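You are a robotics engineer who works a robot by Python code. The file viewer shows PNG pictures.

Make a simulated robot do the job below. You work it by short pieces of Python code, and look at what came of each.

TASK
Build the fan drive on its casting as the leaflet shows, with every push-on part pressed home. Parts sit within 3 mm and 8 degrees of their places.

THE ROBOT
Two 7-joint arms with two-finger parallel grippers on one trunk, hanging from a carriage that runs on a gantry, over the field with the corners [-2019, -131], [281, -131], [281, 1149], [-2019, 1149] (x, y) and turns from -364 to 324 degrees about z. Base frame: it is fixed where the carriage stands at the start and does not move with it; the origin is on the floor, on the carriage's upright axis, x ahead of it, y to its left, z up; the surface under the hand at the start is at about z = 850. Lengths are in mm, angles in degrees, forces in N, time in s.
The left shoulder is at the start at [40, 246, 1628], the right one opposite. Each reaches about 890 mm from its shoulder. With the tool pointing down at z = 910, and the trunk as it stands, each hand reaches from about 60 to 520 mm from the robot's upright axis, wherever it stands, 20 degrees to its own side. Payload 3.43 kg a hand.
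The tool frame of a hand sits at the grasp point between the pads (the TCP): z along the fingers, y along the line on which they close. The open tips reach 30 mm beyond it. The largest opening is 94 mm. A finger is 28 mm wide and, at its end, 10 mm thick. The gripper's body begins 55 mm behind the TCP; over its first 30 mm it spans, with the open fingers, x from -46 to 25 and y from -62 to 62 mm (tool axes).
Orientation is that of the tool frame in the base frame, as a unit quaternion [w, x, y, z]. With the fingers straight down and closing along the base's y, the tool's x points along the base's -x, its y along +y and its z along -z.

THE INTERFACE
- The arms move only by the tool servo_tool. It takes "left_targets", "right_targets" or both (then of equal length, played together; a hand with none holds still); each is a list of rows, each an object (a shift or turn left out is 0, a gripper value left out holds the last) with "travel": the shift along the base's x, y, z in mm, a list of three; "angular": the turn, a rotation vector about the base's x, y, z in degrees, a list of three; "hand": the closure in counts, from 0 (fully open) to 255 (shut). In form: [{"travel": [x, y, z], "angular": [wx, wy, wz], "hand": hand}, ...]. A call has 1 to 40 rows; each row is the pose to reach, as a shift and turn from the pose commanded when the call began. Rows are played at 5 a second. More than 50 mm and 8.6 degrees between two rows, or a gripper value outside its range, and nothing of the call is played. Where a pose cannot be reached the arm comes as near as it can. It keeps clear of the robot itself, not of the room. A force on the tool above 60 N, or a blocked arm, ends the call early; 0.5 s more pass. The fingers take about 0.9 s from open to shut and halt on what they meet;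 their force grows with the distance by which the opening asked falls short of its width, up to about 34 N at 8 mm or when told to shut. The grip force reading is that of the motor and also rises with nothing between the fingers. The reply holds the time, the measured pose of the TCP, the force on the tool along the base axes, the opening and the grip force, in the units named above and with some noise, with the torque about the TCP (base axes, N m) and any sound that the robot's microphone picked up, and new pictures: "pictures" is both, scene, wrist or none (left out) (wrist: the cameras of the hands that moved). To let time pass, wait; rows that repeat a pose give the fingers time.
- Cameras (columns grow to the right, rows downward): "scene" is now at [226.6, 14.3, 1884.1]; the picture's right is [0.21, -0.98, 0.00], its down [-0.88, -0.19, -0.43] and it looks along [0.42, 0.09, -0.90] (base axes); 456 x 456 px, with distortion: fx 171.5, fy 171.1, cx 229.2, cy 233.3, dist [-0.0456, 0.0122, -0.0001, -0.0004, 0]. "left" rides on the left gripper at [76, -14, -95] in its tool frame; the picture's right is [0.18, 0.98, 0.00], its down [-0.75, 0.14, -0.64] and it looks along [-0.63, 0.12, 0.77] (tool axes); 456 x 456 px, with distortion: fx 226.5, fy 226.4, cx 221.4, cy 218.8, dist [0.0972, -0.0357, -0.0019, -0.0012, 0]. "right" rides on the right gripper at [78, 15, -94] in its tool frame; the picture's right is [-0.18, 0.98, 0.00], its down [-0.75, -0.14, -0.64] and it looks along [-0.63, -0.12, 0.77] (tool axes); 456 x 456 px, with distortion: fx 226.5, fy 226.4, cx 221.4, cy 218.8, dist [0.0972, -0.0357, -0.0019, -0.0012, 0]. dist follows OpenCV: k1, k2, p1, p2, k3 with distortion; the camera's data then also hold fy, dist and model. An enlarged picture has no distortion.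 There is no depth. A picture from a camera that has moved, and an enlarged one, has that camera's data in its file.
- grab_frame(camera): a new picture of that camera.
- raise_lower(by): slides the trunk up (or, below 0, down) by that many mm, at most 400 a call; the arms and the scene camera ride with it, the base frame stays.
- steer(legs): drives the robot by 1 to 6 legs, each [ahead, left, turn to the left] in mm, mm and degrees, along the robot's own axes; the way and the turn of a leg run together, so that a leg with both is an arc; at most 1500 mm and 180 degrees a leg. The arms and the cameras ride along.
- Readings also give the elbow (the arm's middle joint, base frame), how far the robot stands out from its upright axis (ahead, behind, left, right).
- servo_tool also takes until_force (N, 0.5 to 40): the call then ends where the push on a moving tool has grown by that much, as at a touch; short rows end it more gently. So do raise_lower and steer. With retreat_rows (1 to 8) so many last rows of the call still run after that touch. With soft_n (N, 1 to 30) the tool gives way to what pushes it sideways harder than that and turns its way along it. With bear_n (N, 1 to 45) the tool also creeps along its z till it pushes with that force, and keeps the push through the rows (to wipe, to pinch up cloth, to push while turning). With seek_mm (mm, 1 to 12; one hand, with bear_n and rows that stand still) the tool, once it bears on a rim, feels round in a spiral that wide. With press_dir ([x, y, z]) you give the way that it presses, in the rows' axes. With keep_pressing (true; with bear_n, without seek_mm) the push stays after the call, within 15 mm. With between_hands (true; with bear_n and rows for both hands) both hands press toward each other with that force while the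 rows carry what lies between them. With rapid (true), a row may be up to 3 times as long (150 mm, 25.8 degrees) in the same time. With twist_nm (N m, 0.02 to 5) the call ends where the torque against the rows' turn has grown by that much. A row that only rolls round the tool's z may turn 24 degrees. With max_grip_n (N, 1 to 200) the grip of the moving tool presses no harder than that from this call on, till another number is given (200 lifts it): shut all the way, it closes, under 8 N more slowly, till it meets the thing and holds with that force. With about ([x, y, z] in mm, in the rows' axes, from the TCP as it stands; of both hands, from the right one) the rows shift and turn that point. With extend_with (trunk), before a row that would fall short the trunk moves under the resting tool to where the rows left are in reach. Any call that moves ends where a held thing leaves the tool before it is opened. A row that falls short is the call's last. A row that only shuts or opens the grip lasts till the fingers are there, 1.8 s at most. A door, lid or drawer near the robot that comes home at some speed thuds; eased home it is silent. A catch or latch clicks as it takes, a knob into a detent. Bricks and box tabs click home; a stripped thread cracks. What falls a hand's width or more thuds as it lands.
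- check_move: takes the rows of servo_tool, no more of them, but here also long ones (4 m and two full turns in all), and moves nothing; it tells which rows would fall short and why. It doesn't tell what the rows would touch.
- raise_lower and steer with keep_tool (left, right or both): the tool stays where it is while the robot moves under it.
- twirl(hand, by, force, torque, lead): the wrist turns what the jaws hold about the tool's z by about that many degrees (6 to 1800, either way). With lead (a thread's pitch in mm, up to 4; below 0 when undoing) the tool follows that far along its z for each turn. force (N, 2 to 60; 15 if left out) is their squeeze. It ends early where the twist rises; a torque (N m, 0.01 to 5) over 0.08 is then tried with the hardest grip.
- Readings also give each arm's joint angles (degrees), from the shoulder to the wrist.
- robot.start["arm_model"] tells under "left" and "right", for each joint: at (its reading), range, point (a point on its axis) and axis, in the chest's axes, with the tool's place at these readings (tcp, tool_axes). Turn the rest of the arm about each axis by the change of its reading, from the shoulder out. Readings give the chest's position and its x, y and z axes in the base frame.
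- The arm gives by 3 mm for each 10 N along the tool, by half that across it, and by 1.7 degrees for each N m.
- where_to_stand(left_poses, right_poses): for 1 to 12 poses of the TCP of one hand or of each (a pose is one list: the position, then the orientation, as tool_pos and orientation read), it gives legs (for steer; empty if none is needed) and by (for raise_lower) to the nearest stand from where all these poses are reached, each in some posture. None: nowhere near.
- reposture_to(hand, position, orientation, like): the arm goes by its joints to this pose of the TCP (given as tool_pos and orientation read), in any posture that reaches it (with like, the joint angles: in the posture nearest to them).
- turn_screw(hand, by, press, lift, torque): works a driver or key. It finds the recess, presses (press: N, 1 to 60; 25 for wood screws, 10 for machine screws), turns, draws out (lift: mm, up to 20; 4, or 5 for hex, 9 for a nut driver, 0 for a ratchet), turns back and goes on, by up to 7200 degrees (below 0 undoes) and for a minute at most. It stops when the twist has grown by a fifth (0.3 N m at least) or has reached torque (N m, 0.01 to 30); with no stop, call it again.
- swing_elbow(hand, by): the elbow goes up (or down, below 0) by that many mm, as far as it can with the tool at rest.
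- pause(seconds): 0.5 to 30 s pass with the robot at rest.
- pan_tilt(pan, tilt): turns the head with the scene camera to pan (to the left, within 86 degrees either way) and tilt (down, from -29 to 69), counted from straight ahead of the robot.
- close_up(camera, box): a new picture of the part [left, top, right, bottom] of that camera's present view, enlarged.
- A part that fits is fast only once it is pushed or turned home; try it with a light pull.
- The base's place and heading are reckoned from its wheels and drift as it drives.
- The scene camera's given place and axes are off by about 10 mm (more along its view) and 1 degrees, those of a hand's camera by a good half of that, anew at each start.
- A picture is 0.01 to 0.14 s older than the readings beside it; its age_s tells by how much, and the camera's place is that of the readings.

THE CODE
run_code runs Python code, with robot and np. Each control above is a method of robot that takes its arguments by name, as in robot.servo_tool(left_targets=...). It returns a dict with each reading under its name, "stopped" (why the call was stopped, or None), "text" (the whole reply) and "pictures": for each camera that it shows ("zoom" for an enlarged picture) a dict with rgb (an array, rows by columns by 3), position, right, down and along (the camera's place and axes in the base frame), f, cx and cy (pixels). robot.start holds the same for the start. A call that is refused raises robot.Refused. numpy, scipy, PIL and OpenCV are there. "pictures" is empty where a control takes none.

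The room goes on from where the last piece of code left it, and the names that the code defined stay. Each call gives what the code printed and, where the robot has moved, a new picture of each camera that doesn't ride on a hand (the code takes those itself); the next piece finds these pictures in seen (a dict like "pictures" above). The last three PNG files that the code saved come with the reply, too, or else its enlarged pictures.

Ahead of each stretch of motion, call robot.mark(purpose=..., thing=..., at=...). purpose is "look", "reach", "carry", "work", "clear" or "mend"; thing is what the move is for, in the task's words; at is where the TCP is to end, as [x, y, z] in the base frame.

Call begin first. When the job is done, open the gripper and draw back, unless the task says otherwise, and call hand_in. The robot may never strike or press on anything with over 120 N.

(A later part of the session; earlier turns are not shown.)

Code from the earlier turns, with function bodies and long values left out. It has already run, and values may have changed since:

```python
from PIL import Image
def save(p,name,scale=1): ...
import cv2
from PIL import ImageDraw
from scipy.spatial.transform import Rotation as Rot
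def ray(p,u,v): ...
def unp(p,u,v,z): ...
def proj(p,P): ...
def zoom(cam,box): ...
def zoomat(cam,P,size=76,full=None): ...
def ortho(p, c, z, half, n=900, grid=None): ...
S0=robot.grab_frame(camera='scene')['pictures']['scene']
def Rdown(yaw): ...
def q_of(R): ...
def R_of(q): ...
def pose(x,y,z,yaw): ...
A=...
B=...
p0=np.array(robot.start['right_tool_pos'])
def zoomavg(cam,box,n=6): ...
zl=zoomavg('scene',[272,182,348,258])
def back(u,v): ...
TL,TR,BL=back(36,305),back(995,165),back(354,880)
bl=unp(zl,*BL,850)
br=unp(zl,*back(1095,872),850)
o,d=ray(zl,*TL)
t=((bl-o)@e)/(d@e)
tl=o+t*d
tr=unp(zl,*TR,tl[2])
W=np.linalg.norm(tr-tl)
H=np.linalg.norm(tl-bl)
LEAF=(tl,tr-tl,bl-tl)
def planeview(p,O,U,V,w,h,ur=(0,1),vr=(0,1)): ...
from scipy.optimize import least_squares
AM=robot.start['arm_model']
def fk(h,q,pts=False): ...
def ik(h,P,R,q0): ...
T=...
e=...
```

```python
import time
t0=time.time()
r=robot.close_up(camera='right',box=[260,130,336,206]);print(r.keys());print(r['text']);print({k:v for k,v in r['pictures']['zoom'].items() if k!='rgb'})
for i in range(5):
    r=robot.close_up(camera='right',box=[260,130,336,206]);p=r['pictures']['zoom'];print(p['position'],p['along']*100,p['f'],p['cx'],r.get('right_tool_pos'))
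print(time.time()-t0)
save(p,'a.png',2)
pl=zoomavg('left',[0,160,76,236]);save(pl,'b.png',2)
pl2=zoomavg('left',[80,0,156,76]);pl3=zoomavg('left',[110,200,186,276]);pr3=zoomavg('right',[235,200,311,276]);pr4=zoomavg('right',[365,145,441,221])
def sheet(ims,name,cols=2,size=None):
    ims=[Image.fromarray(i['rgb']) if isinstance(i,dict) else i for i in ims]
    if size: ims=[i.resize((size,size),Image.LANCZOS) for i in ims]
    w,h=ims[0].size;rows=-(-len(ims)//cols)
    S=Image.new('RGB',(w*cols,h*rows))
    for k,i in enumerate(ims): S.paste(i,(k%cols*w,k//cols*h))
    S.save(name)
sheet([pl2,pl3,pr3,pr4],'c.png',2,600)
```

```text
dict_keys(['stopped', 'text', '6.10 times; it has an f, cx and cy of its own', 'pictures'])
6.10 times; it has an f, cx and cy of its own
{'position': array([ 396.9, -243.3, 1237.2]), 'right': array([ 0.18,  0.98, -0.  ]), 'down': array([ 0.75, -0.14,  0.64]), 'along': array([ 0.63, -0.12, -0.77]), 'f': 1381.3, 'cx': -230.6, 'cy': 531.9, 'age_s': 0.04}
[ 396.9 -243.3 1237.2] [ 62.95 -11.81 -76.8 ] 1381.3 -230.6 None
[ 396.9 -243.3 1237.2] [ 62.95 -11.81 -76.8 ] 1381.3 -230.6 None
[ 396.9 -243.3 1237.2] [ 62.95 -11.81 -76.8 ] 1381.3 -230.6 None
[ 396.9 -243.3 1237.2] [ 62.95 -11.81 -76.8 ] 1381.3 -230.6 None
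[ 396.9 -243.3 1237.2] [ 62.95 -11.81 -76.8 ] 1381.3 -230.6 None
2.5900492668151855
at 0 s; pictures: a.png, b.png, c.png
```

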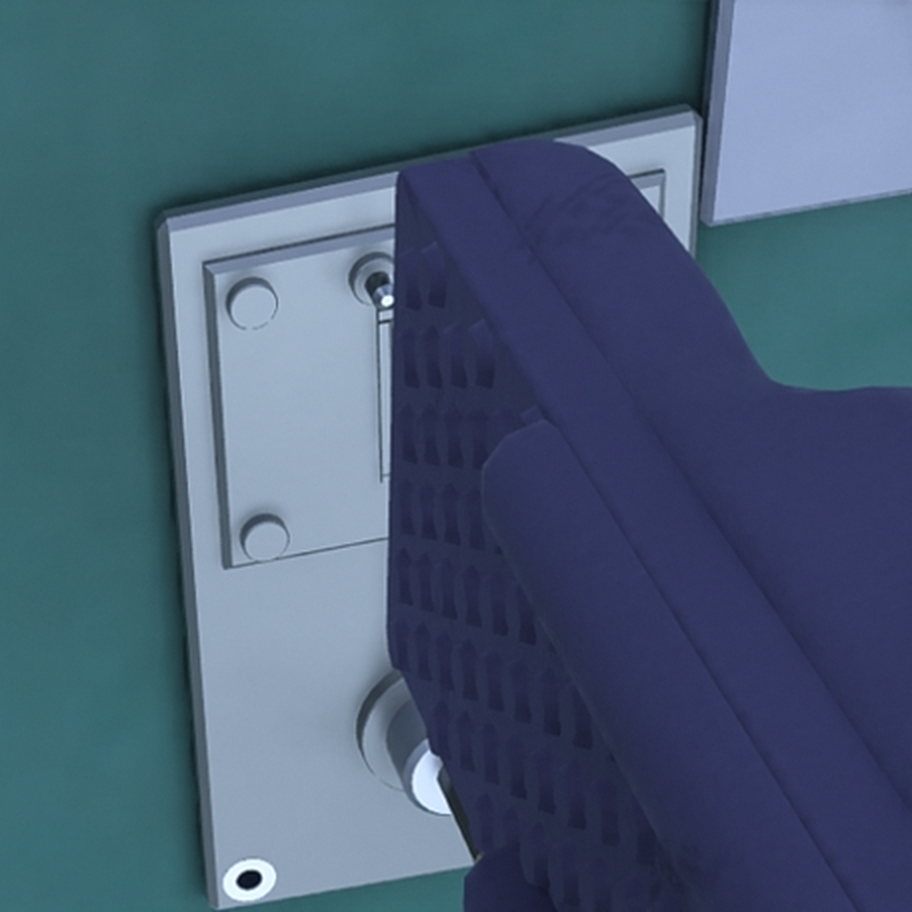

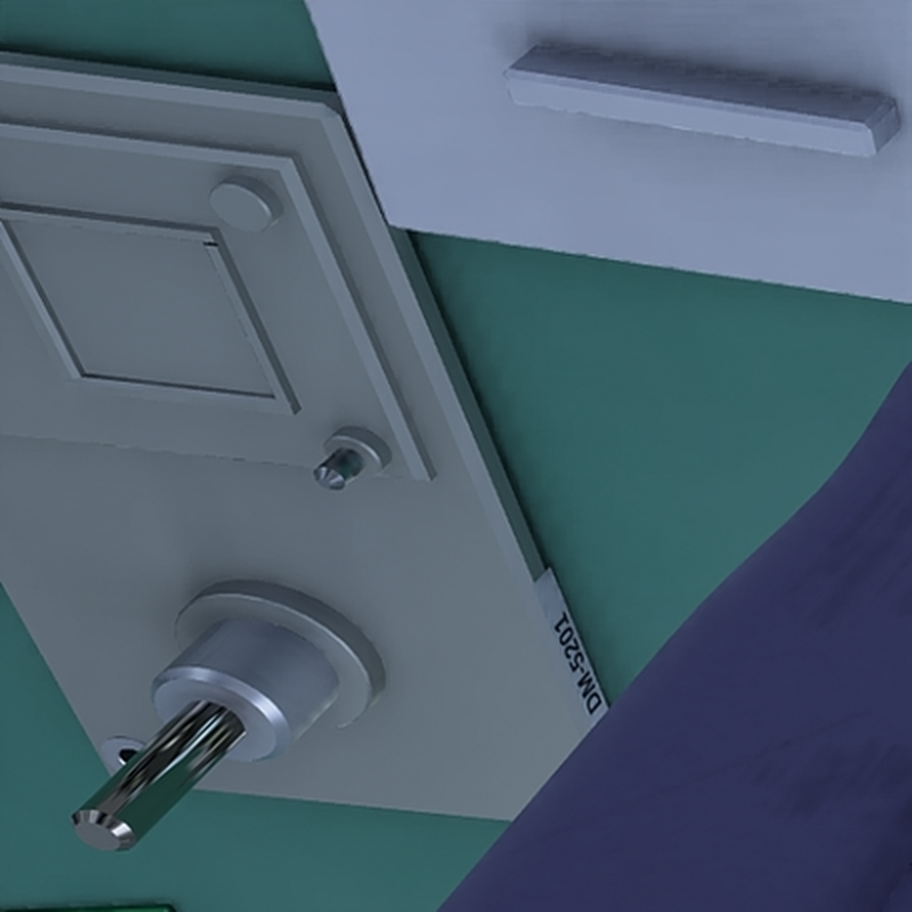

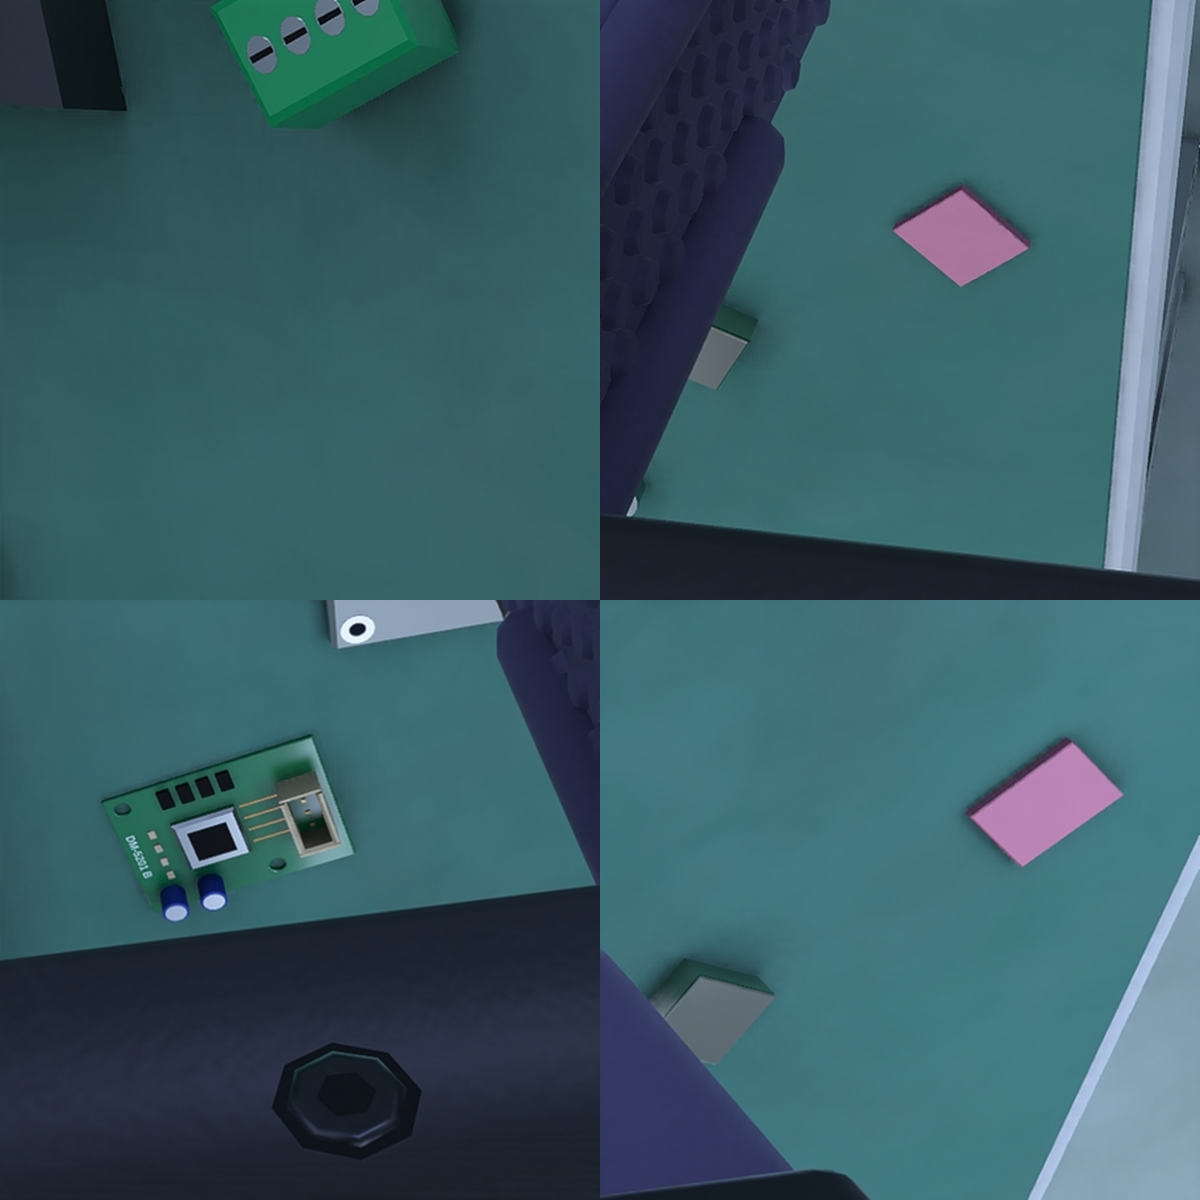

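```python
def mosaic(cam='right',u0=0,u1=456,v0=0,v1=280,F=1380.):
    nu=int(np.ceil((u1-u0-76)/70))+1;nv=int(np.ceil((v1-v0-76)/70))+1
    tiles=[zoom(cam,[round(u),round(v),round(u)+76,round(v)+76]) for v in np.linspace(v0,v1-76,nv) for u in np.linspace(u0,u1-76,nu)]
    x0=min(-t['cx']/t['f'] for t in tiles);x1=max((455-t['cx'])/t['f'] for t in tiles)
    y0=min(-t['cy']/t['f'] for t in tiles);y1=max((455-t['cy'])/t['f'] for t in tiles)
    cx,cy=round(-x0*F),round(-y0*F);W,H=int((x1-x0)*F),int((y1-y0)*F)
    acc=np.zeros((H,W,3),np.float32);wt=np.zeros((H,W),np.float32)
    e=np.minimum(np.arange(456),455-np.arange(456)).astype(np.float32);w0=np.minimum.outer(e,e).clip(0,20)
    for t in tiles:
        s=F/t['f'];M=np.array([[s,0,cx-s*t['cx']],[0,s,cy-s*t['cy']]])
        w=cv2.warpAffine(w0,M,(W,H));acc+=cv2.warpAffine(t['rgb'].astype(np.float32),M,(W,H),flags=cv2.INTER_CUBIC,borderMode=cv2.BORDER_REPLICATE)*w[...,None];wt+=w
    p={k:tiles[-1][k] for k in ['position','right','down','along']}
    p.update(f=F,cx=cx,cy=cy,rgb=(acc/np.maximum(wt,1e-6)[...,None]).clip(0,255).round().astype(np.uint8))
    p['spread']=np.ptp([t['position'] for t in tiles],axis=0)
    return p
V={}
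V['r0']=mosaic();V['r0']['st']=robot.start
V['l0']=mosaic('left',0,230,0,280)
robot.mark(purpose='reach',thing='thermal pad',at=[627,7,1144])
st=robot.steer(legs=[[107,70,20]]);print(st['text'])
V['r1']=mosaic();V['r1']['st']=st
print({k:v for k,v in V['r1'].items() if k not in('rgb','st')})
save(V['r1'],'a.png',0.5)
```

```text
time_s: 1.7
left_tool_pos: [437.1, 395.5, 1090.3]
left_orientation: [0.0, -0.173, 0.985, 0.0]
left_ft_force: [1.5, -0.8, -0.2]
left_torque: [-0.02, 0.02, -0.01]
left_width: 94.2
left_grip_force: 0.1
left_joint angles: [0.6, -0.2, -10.5, 92.8, -1.5, -93.5, 12.0]
left_elbow: [78.1, 335.2, 1288.7]
right_tool_pos: [625.7, 7.9, 1143.1]
right_orientation: [0.0, -0.174, 0.985, 0.0]
right_ft_force: [0.4, -0.3, 0.1]
right_torque: [-0.03, -0.01, 0.0]
right_width: 93.9
right_grip_force: 0.1
right_joint angles: [7.4, 0.2, 1.4, 93.4, 0.1, -100.8, -1.5]
right_elbow: [281.5, -106.6, 1294.2]
trunk travel left (down, up): [-781.0, 0.0]
robot x, y, heading: [91.2, 86.1, 20.1]
stands out: [521.0, 94.0, 304.0, 319.0]
chest position: [91.6, 86.1, 1628.7]
chest axes: [[0.9398, 0.3417, 0.0], [-0.3417, 0.9398, 0.0001], [0.0, -0.0001, 1.0]]
head pan, tilt: [12.2, 64.3]
{'position': array([ 548.4,   -5.4, 1236.6]), 'right': array([-0.16,  0.99,  0.  ]), 'down': array([0.76, 0.12, 0.64]), 'along': array([ 0.63,  0.1 , -0.77]), 'f': 1380.0, 'cx': 1286, 'cy': 1272, 'spread': array([0., 0., 0.])}
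at 2 s; pictures: scene, a.png
```

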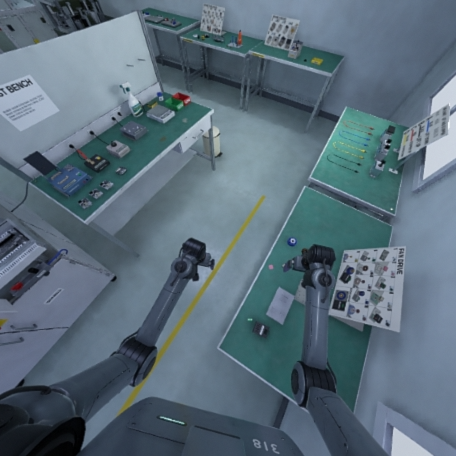

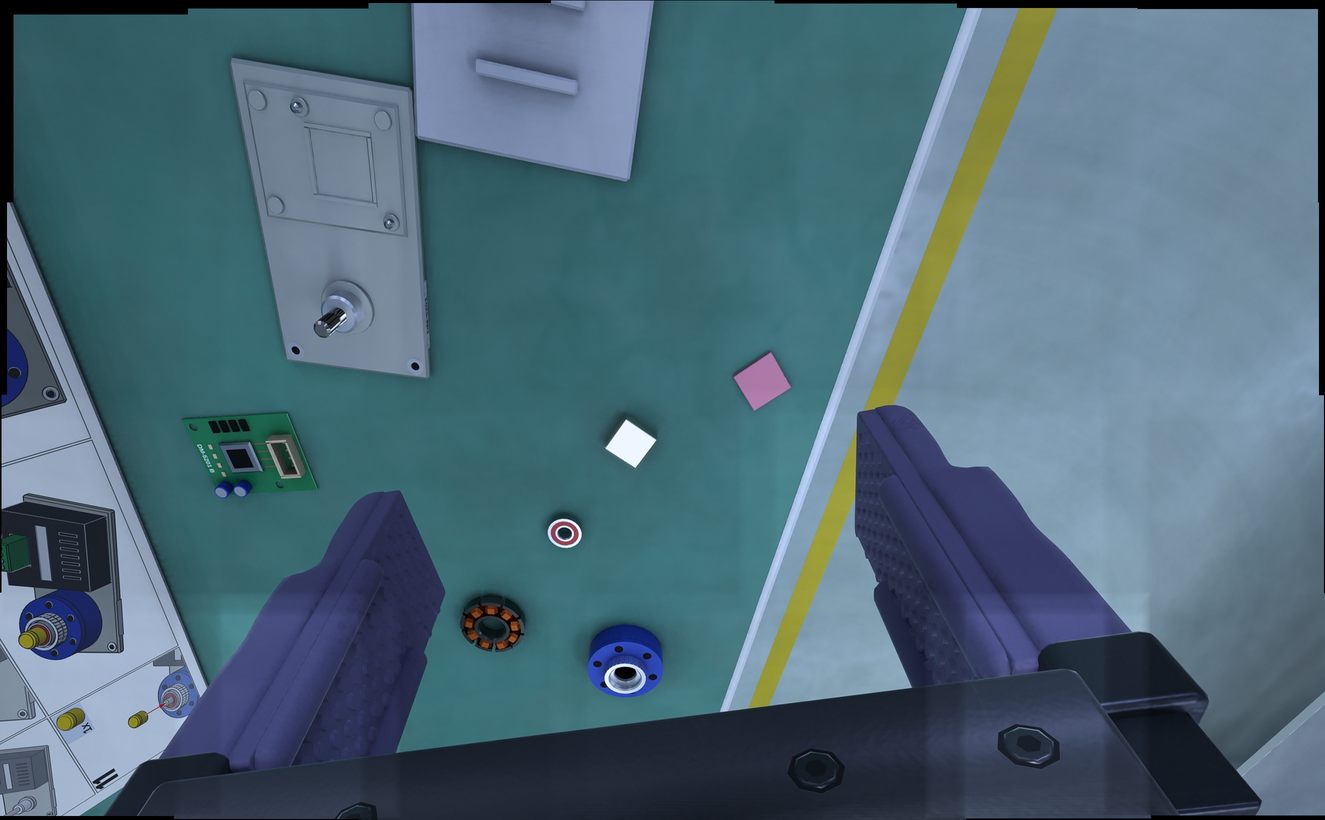

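```python
ms=mosaic('scene',325,412,240,338,F=1040.)
planeview(ms,*LEAF,1600,1150,(-.05,1.05),(-.05,1.05)).save('a.png')
save(V['r0'],'b.png',0.5)
sheet([ortho(V[k],[635,-115],856,90,600,10) for k in ['r0','l0','r1']],'c.png',3)
```

```text
at 2 s; pictures: a.png, b.png, c.png
```

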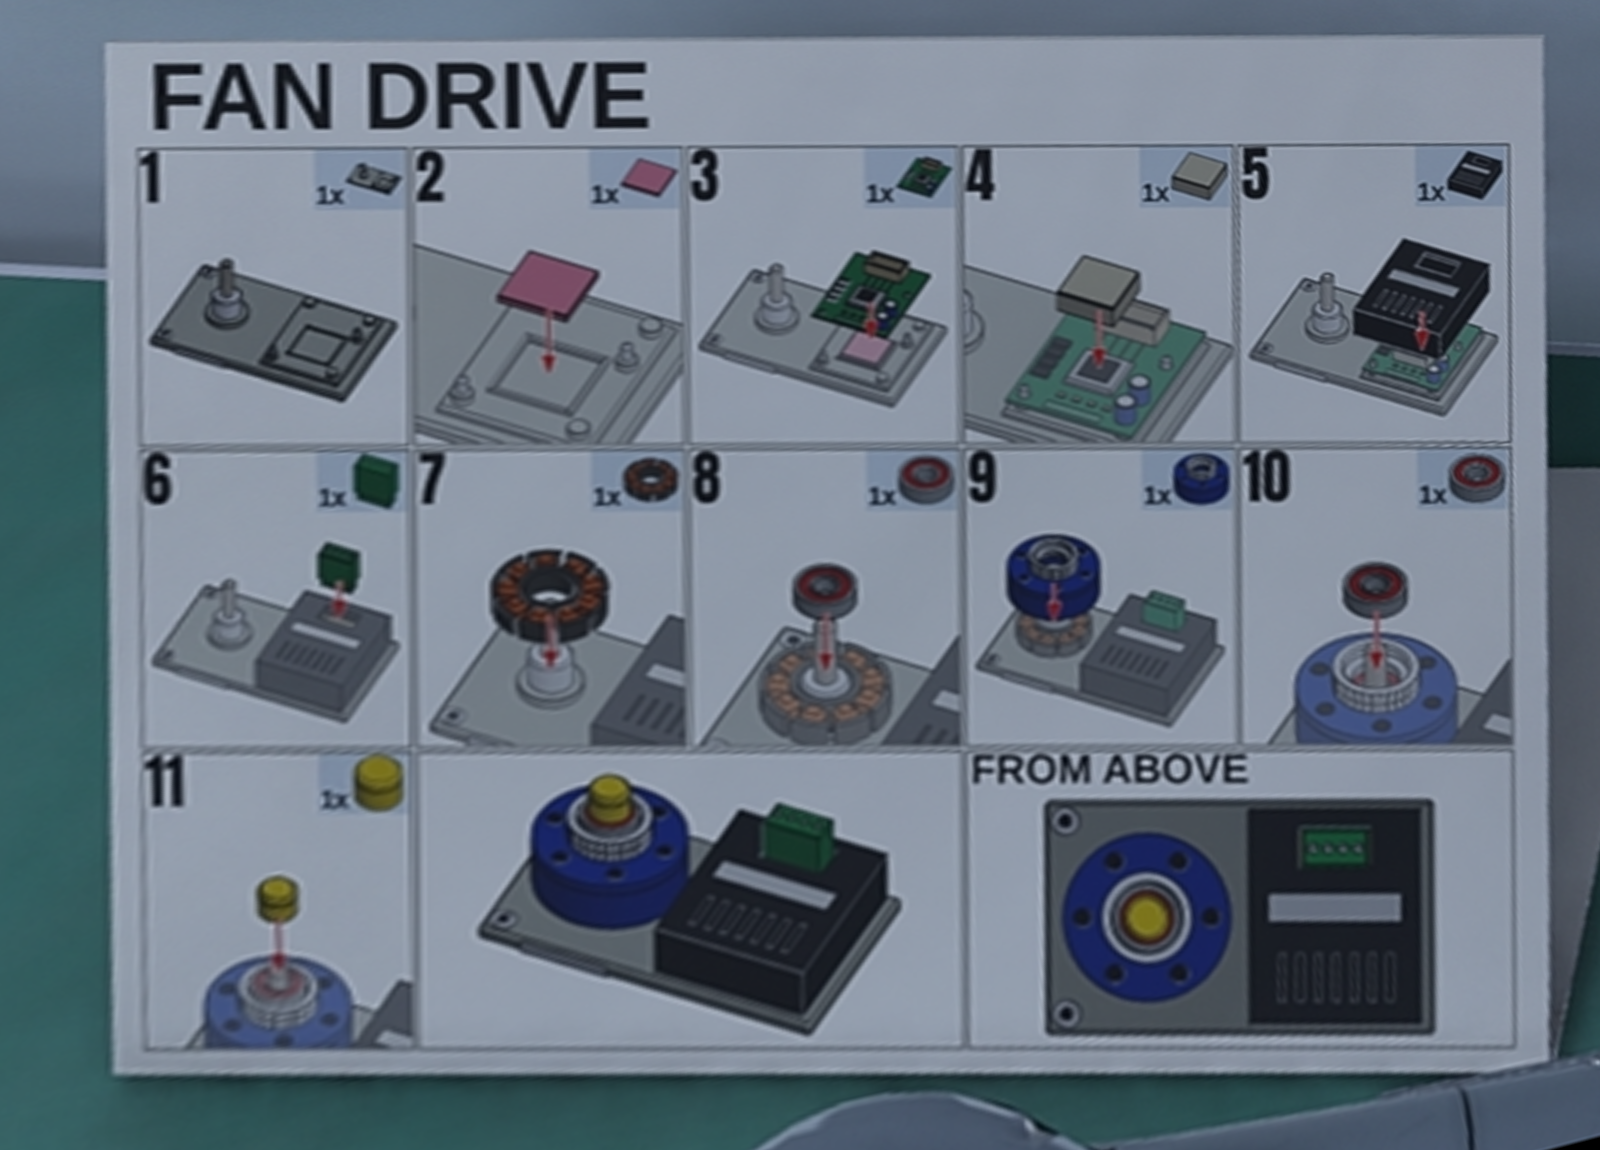

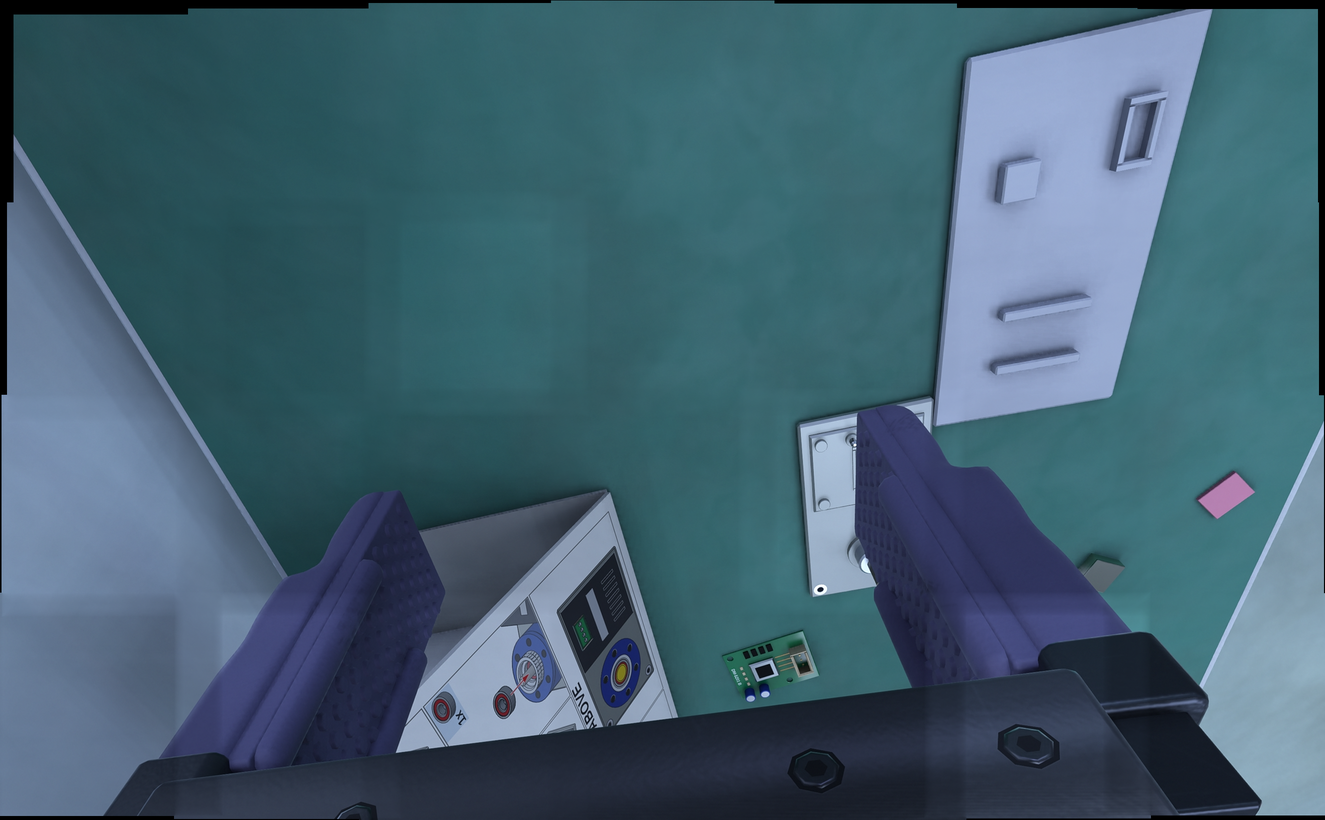

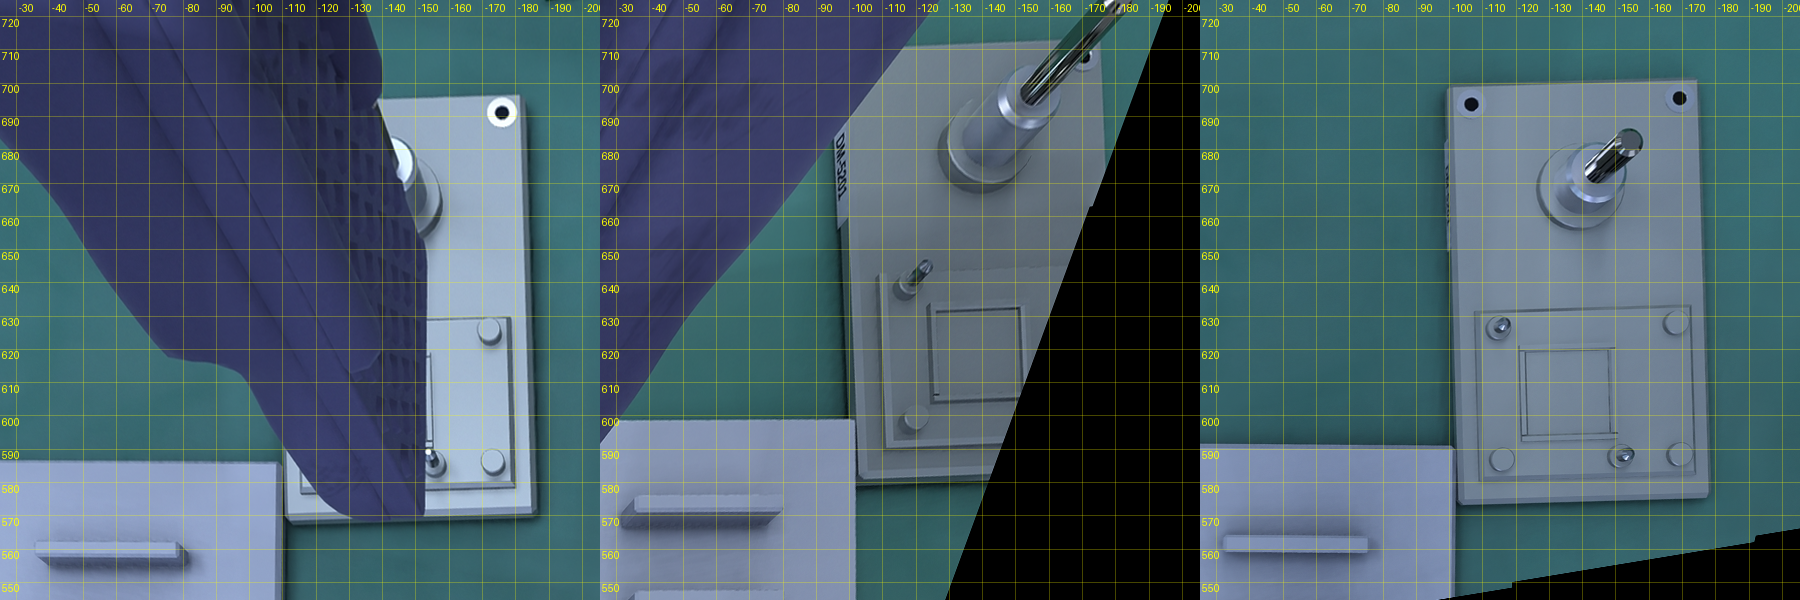

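```python
robot.mark(purpose='reach',thing='thermal pad',at=[626,8,943])
st=robot.raise_lower(by=-200);print(st['text'])
V['r2']=mosaic();V['r2']['st']=st
print({k:v for k,v in V['r2'].items() if k not in('rgb','st')})
save(V['r2'],'a.png',0.5)
for k in ['r0','r1','r2']:
    v=V[k];R=R_of(v['st']['right_orientation']).as_matrix()
    print(R.T@(v['position']-v['st']['right_tool_pos']),(R.T@np.array([v['right'],v['down'],v['along']]).T).T.round(4).tolist())
```

```text
time_s: 4.7
left_tool_pos: [437.1, 395.1, 889.9]
left_orientation: [0.0, -0.173, 0.985, 0.0]
left_ft_force: [0.3, -0.1, -0.6]
left_torque: [0.04, -0.02, 0.04]
left_width: 94.2
left_grip_force: 0.1
left_joint angles: [0.6, -0.2, -10.4, 92.9, -1.7, -93.5, 12.1]
left_elbow: [80.7, 339.0, 1091.0]
right_tool_pos: [626.6, 7.5, 943.1]
right_orientation: [0.0, -0.174, 0.985, 0.0]
right_ft_force: [0.1, 0.6, 0.3]
right_torque: [0.03, 0.02, 0.02]
right_width: 93.9
right_grip_force: 0.2
right_joint angles: [7.4, 0.2, 1.4, 93.4, -0.1, -100.8, -1.4]
right_elbow: [285.1, -109.1, 1094.0]
trunk travel left (down, up): [-581.0, 200.0]
robot x, y, heading: [91.5, 86.4, 20.1]
stands out: [521.0, 94.0, 304.0, 319.0]
chest position: [92.0, 87.0, 1427.6]
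chest axes: [[0.9397, 0.3421, 0.0], [-0.3421, 0.9397, 0.0], [0.0, 0.0, 1.0]]
head pan, tilt: [12.2, 64.3]
{'position': array([ 549.5,   -5.2, 1036.9]), 'right': array([-0.16,  0.99, -0.  ]), 'down': array([0.76, 0.13, 0.64]), 'along': array([ 0.63,  0.1 , -0.77]), 'f': 1380.0, 'cx': 1286, 'cy': 1272, 'spread': array([0., 0., 0.])}
[ 77.81  14.2  -93.46] [[-0.1842, 0.9829, 0.0006], [-0.7562, -0.1414, -0.639], [-0.628, -0.1181, 0.7693]]
[ 77.18  13.99 -93.5 ] [[-0.1852, 0.9827, -0.0003], [-0.755, -0.1425, -0.6401], [-0.629, -0.1183, 0.7683]]
[ 76.78  14.48 -93.8 ] [[-0.185, 0.9827, 0.0006], [-0.7538, -0.1415, -0.6417], [-0.6305, -0.1192, 0.7669]]
at 5 s; pictures: scene, a.png
```

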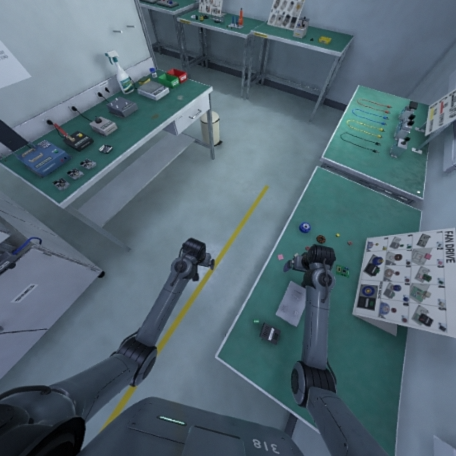

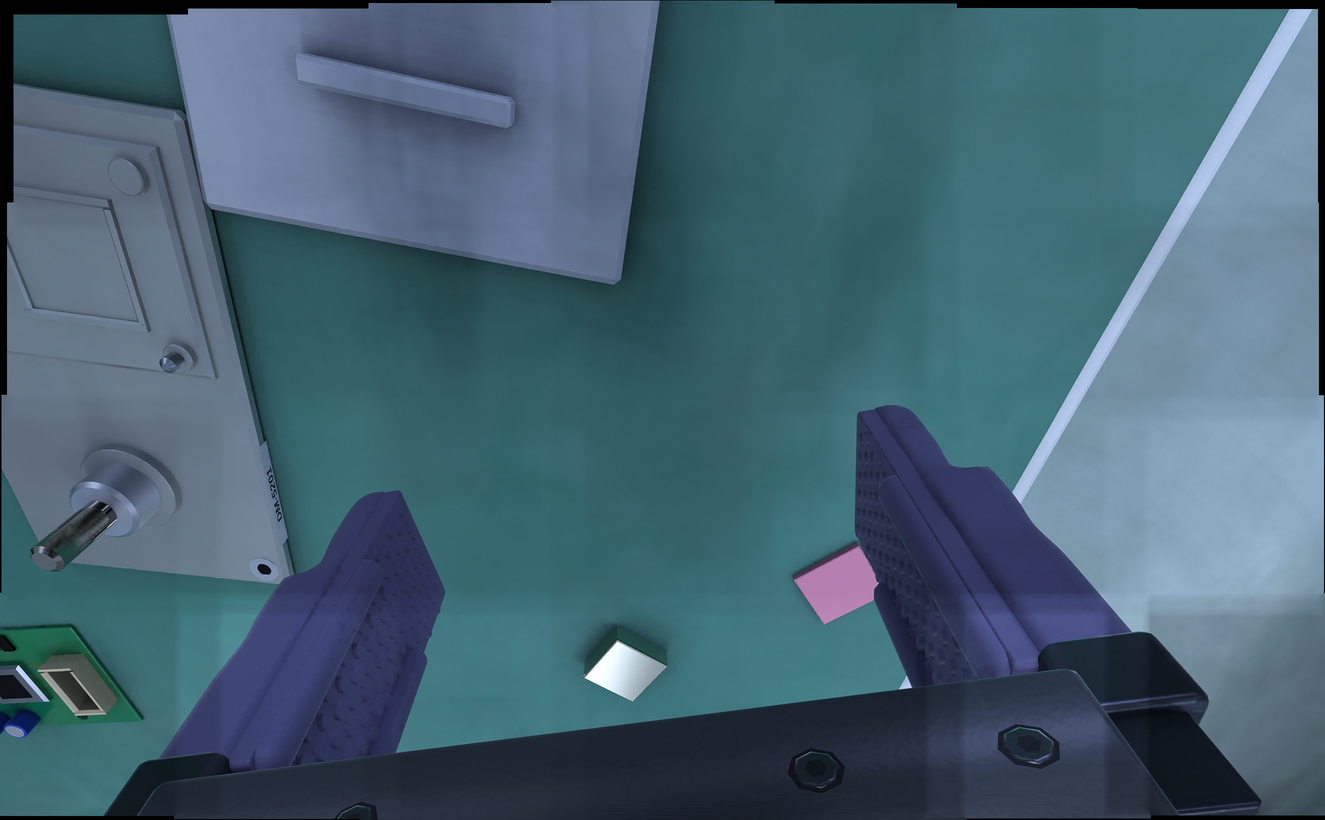

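```python
for k in ['r0','r1','r2']: print(np.array([V[k][a] for a in ['right','down','along']]).round(4).tolist())
def camR(v):
    U,_,Vt=np.linalg.svd(np.array([v['right'],v['down'],v['along']]).T);return U@Vt
RCN=Rot.from_matrix([R_of(V[k]['st']['right_orientation']).as_matrix().T@camR(V[k]) for k in ['r0','r1','r2']]).mean().as_matrix()
TCN=np.array([77.6,14.6,-93.7])
def crop(p,u,v,h=40,n=400,mark=True,step=10):
    s=np.linspace(-h,h,n).astype(np.float32);U,W=np.meshgrid(u+s,v+s)
    a=cv2.remap(p['rgb'],U.astype(np.float32),W.astype(np.float32),cv2.INTER_CUBIC).astype(float)
    lo,hi=np.percentile(a,[0.5,99.8]);a=((a-lo)/(hi-lo)).clip(0,1)**0.8*255
    im=Image.fromarray(a.astype(np.uint8));d=ImageDraw.Draw(im,'RGBA')
    if mark:
        for x in np.arange(np.ceil((u-h)/step)*step,u+h,step):
            X=(x-u+h)/(2*h)*(n-1);d.line([(X,0),(X,n)],fill=(255,255,0,50));d.text((X+1,1),'%d'%x,fill=(255,60,60,255))
        for y in np.arange(np.ceil((v-h)/step)*step,v+h,step):
            Y=(y-v+h)/(2*h)*(n-1);d.line([(0,Y),(n,Y)],fill=(255,255,0,50));d.text((1,Y+1),'%d'%y,fill=(255,60,60,255))
    return im
tv=dict(V['r2'],position=TCN,right=RCN[:,0],down=RCN[:,1],along=RCN[:,2])
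tips=[(800,982),(890,1184),(1714,824),(1712,1070)]
for t in tips: print(unp(tv,*t,30))
sheet([crop(V['r1'],*t,60,500,step=20) for t in tips],'a.png')
sheet([crop(V['r1'],760,1200,330,800,step=100),crop(V['r1'],1880,1080,330,800,step=100)],'b.png')
```

```text
[[0.1842, 0.9829, -0.0002], [0.7549, -0.1414, 0.6405], [0.6295, -0.1181, -0.768]]
[[-0.1627, 0.9867, 0.0003], [0.7581, 0.1248, 0.6401], [0.6315, 0.1044, -0.7683]]
[[-0.1629, 0.9866, -0.0006], [0.7567, 0.1253, 0.6417], [0.6332, 0.104, -0.7669]]
[ 22.04 -44.99  30.  ]
[ -3.14 -45.27  30.  ]
[21.66 44.04 30.  ]
[-5.02 44.1  30.  ]
at 5 s; pictures: a.png, b.png
```

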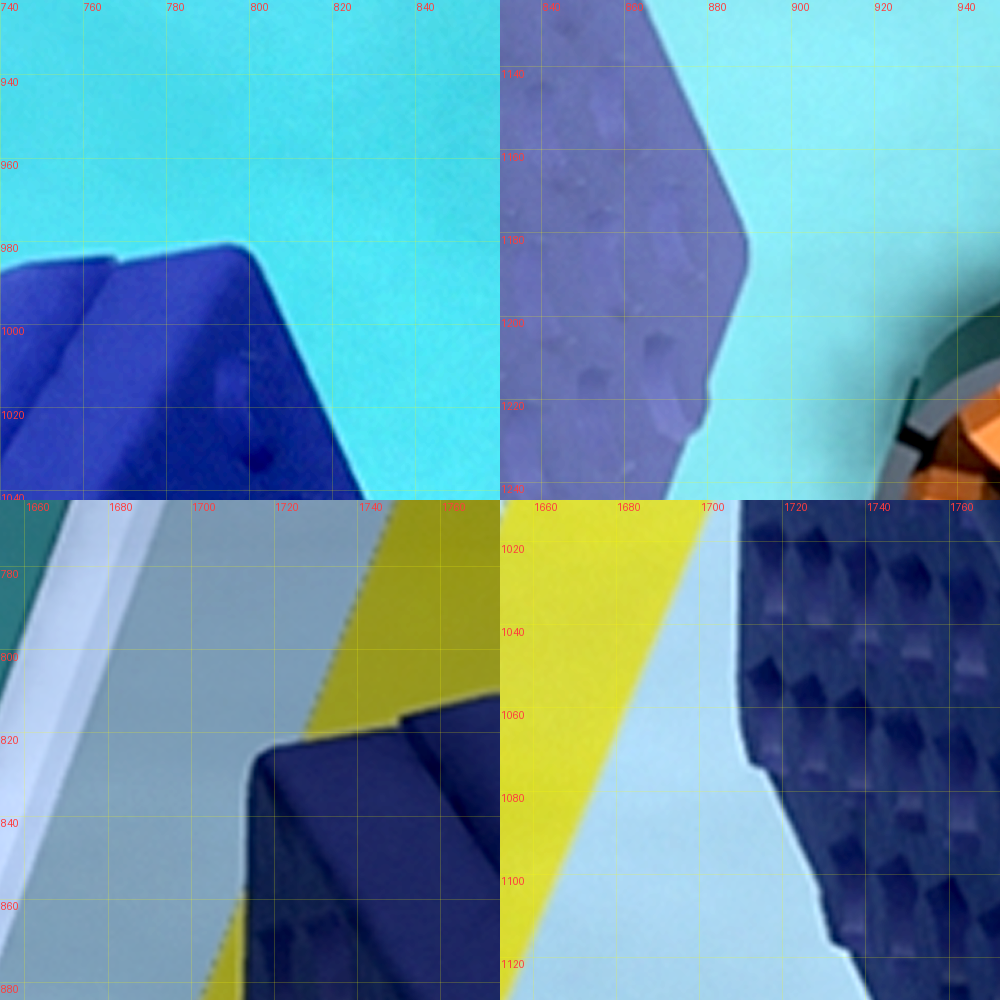

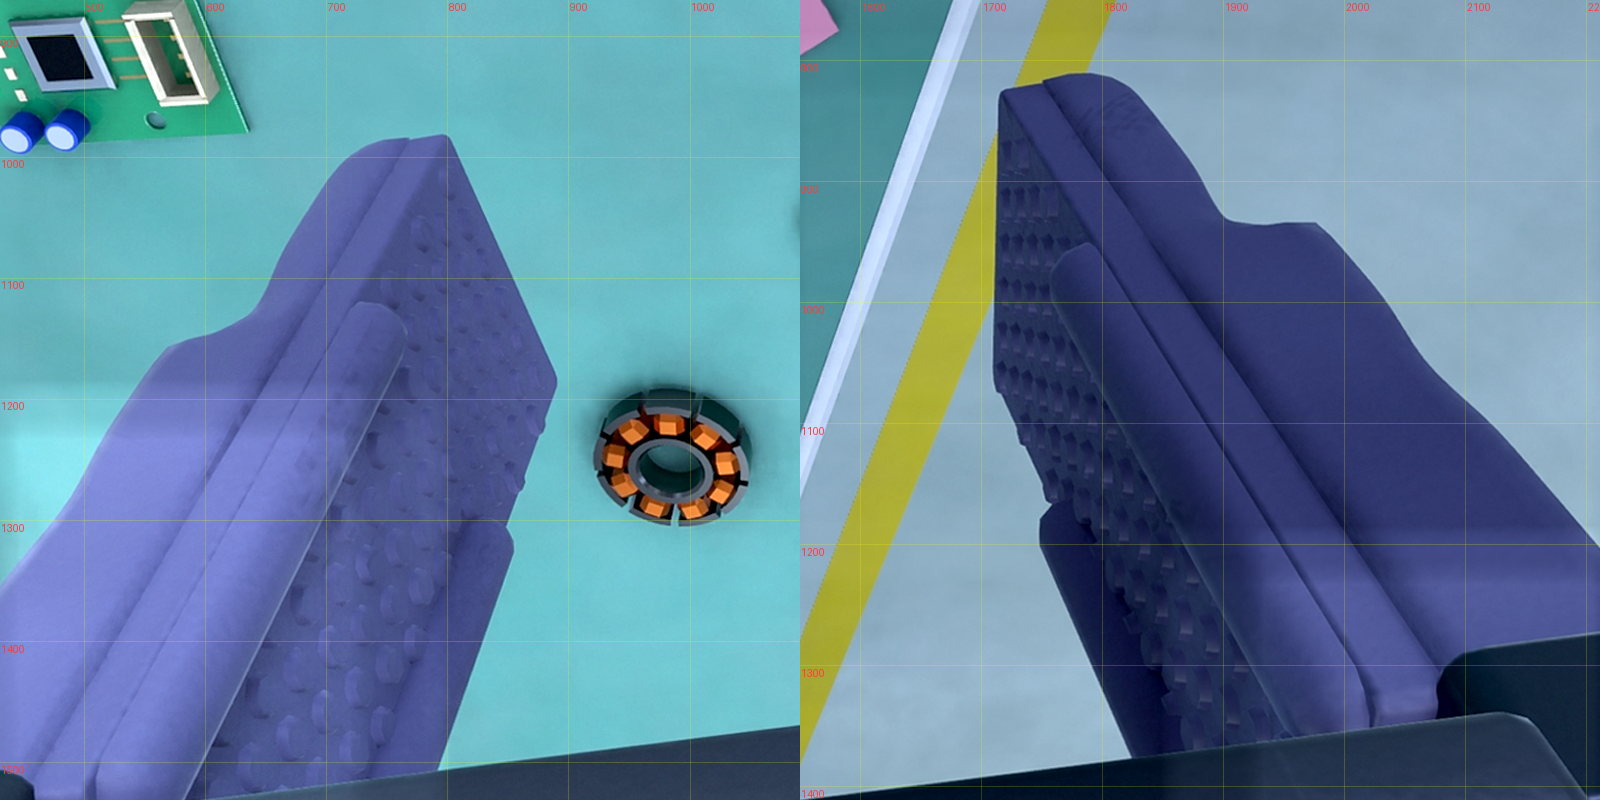

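```python
def patch(v,P,half,n):
    return np.asarray(ortho(v,P,P[2],half,n)).astype(np.float32)
def gmag(a,s=1.5):
    a=np.log(cv2.GaussianBlur(a,(0,0),s)+10)
    gx=cv2.Sobel(a,cv2.CV_32F,1,0);gy=cv2.Sobel(a,cv2.CV_32F,0,1)
    return np.sqrt(np.sqrt((gx**2+gy**2).sum(-1)))
def match(va,Pa,vb,Pb,half=4,srch=1.5,res=0.08):
    n=int(half/res)*2+1;m=int(srch/res);h=(n-1)/2*res
    A=gmag(patch(va,Pa,h,n),3);B=gmag(patch(vb,Pb,h+m*res,n+2*m),3)
    c=cv2.matchTemplate(B,A,cv2.TM_CCOEFF_NORMED);i,j=np.unravel_index(c.argmax(),c.shape)
    Q=np.array(Pb,float)-np.array([(i-m)*res,(j-m)*res,0])
    return proj(vb,Q)[0],c.max()
G={'holeR':(856,dict(r1=(295,350),r0=(820,589))),'holeL':(856,dict(r2=(264,569),r1=(415,366))),
'restA':(862,dict(r2=(125,176),r1=(382,119))),'restB':(862,dict(r0=(821,446),r1=(257,99))),'restC':(862,dict(r0=(824,504),r1=(275,204))),
'pad1':(853,dict(r1=(734,378),r2=(794,580),r0=(1199,500))),'pad2':(853,dict(r1=(771,352),r0=(1236,472))),'pad3':(853,dict(r1=(791,387),r0=(1254,492))),'pad4':(853,dict(r1=(754,410),r2=(825,624),r0=(1217,518))),
'sh1':(858,dict(r2=(585,677),r1=(606,447))),'sh2':(858,dict(r2=(617,641),r1=(627,420))),'sh3':(858,dict(r2=(667,665),r1=(656,440))),'sh4':(858,dict(r2=(633,700),r1=(635,467))),
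'shaft':(900,dict(r2=(46,558),r1=(322,328))),'b1':(852,dict(r1=(288,412),r2=(72,626),r0=(803,631))),'b2':(852,dict(r1=(318,489),r2=(142,718),r0=(818,675))),'b3':(852,dict(r1=(183,418),r0=(723,655))),
'rail1':(862,dict(r2=(297,80),r1=(476,74),r0=(996,373))),'rail2':(862,dict(r2=(510,127),r1=(575,95),r0=(1078,361)))}
OBS={};PZ={};ims=[]
for n,(z,d) in G.items():
    ks=list(d);Pa=unp(V[ks[0]],*(2*np.array(d[ks[0]])+.5),z);OBS[n]={ks[0]:proj(V[ks[0]],Pa)[0]};PZ[n]=Pa
    for k in ks[1:]:
        uv,c=match(V[ks[0]],Pa,V[k],unp(V[k],*(2*np.array(d[k])+.5),z),srch=1.0);OBS[n][k]=uv
def chk(v,P,txt='',half=5,n=160):
    im=ortho(v,P,P[2],half,n);d=ImageDraw.Draw(im);c=(n-1)/2
    d.line([(c-6,c),(c+6,c)],fill='red');d.line([(c,c-6),(c,c+6)],fill='red');d.text((2,2),txt,fill='yellow');return im
sheet([chk(V[k],unp(V[k],*uv,PZ[n][2]),n+' '+k) for n in OBS for k,uv in OBS[n].items()],'a.png',8)
def tri(vs,uvs):
    A=np.zeros((3,3));b=np.zeros(3)
    for v,uv in zip(vs,uvs):
        o,d=ray(v,*uv);M=np.eye(3)-np.outer(d,d);A+=M;b+=M@o
    P=np.linalg.solve(A,b);return P,[np.round(proj(v,P)[0]-uv,1) for v,uv in zip(vs,uvs)]
for n in OBS:
    if 'r2' in OBS[n]: print(n,*tri([V['r1'],V['r2']],[OBS[n]['r1'],OBS[n]['r2']]))
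```

```text
holeL [ 696.79 -107.83  848.61] [array([1.7, 1.3]), array([-3.2, -1.8])]
restA [ 587.89 -116.97  851.82] [array([1.1, 3.2]), array([-3.5, -6.2])]
pad1 [675.04  67.6  846.14] [array([ 0.1, -0.1]), array([-0.2,  0.1])]
pad4 [691.33  83.68 845.43] [array([-0., -0.]), array([0., 0.])]
sh1 [725.54   1.86 851.64] [array([1. , 0.1]), array([-1.6, -0. ])]
sh2 [706.55  11.1  851.43] [array([1., 0.]), array([-1.6,  0. ])]
sh3 [715.39  30.69 850.95] [array([ 1.1, -0.1]), array([-1.7,  0.2])]
sh4 [734.59  21.22 851.57] [array([ 0.8, -0. ]), array([-1.3,  0.1])]
shaft [ 670.61 -140.38  888.88] [array([2.1, 2.3]), array([-5.2, -3.5])]
b1 [ 737.92 -183.79  843.12] [array([1.4, 1.2]), array([-2.8, -1.5])]
b2 [ 786.88 -173.05  842.8 ] [array([2.2, 1.5]), array([-3.9, -1.6])]
rail1 [564.15 -76.03 852.17] [array([0.5, 3.1]), array([-1.9, -6.5])]
rail2 [565.02 -32.56 849.2 ] [array([1.5, 3.7]), array([-3.3, -7.6])]
at 5 s; pictures: a.png
```

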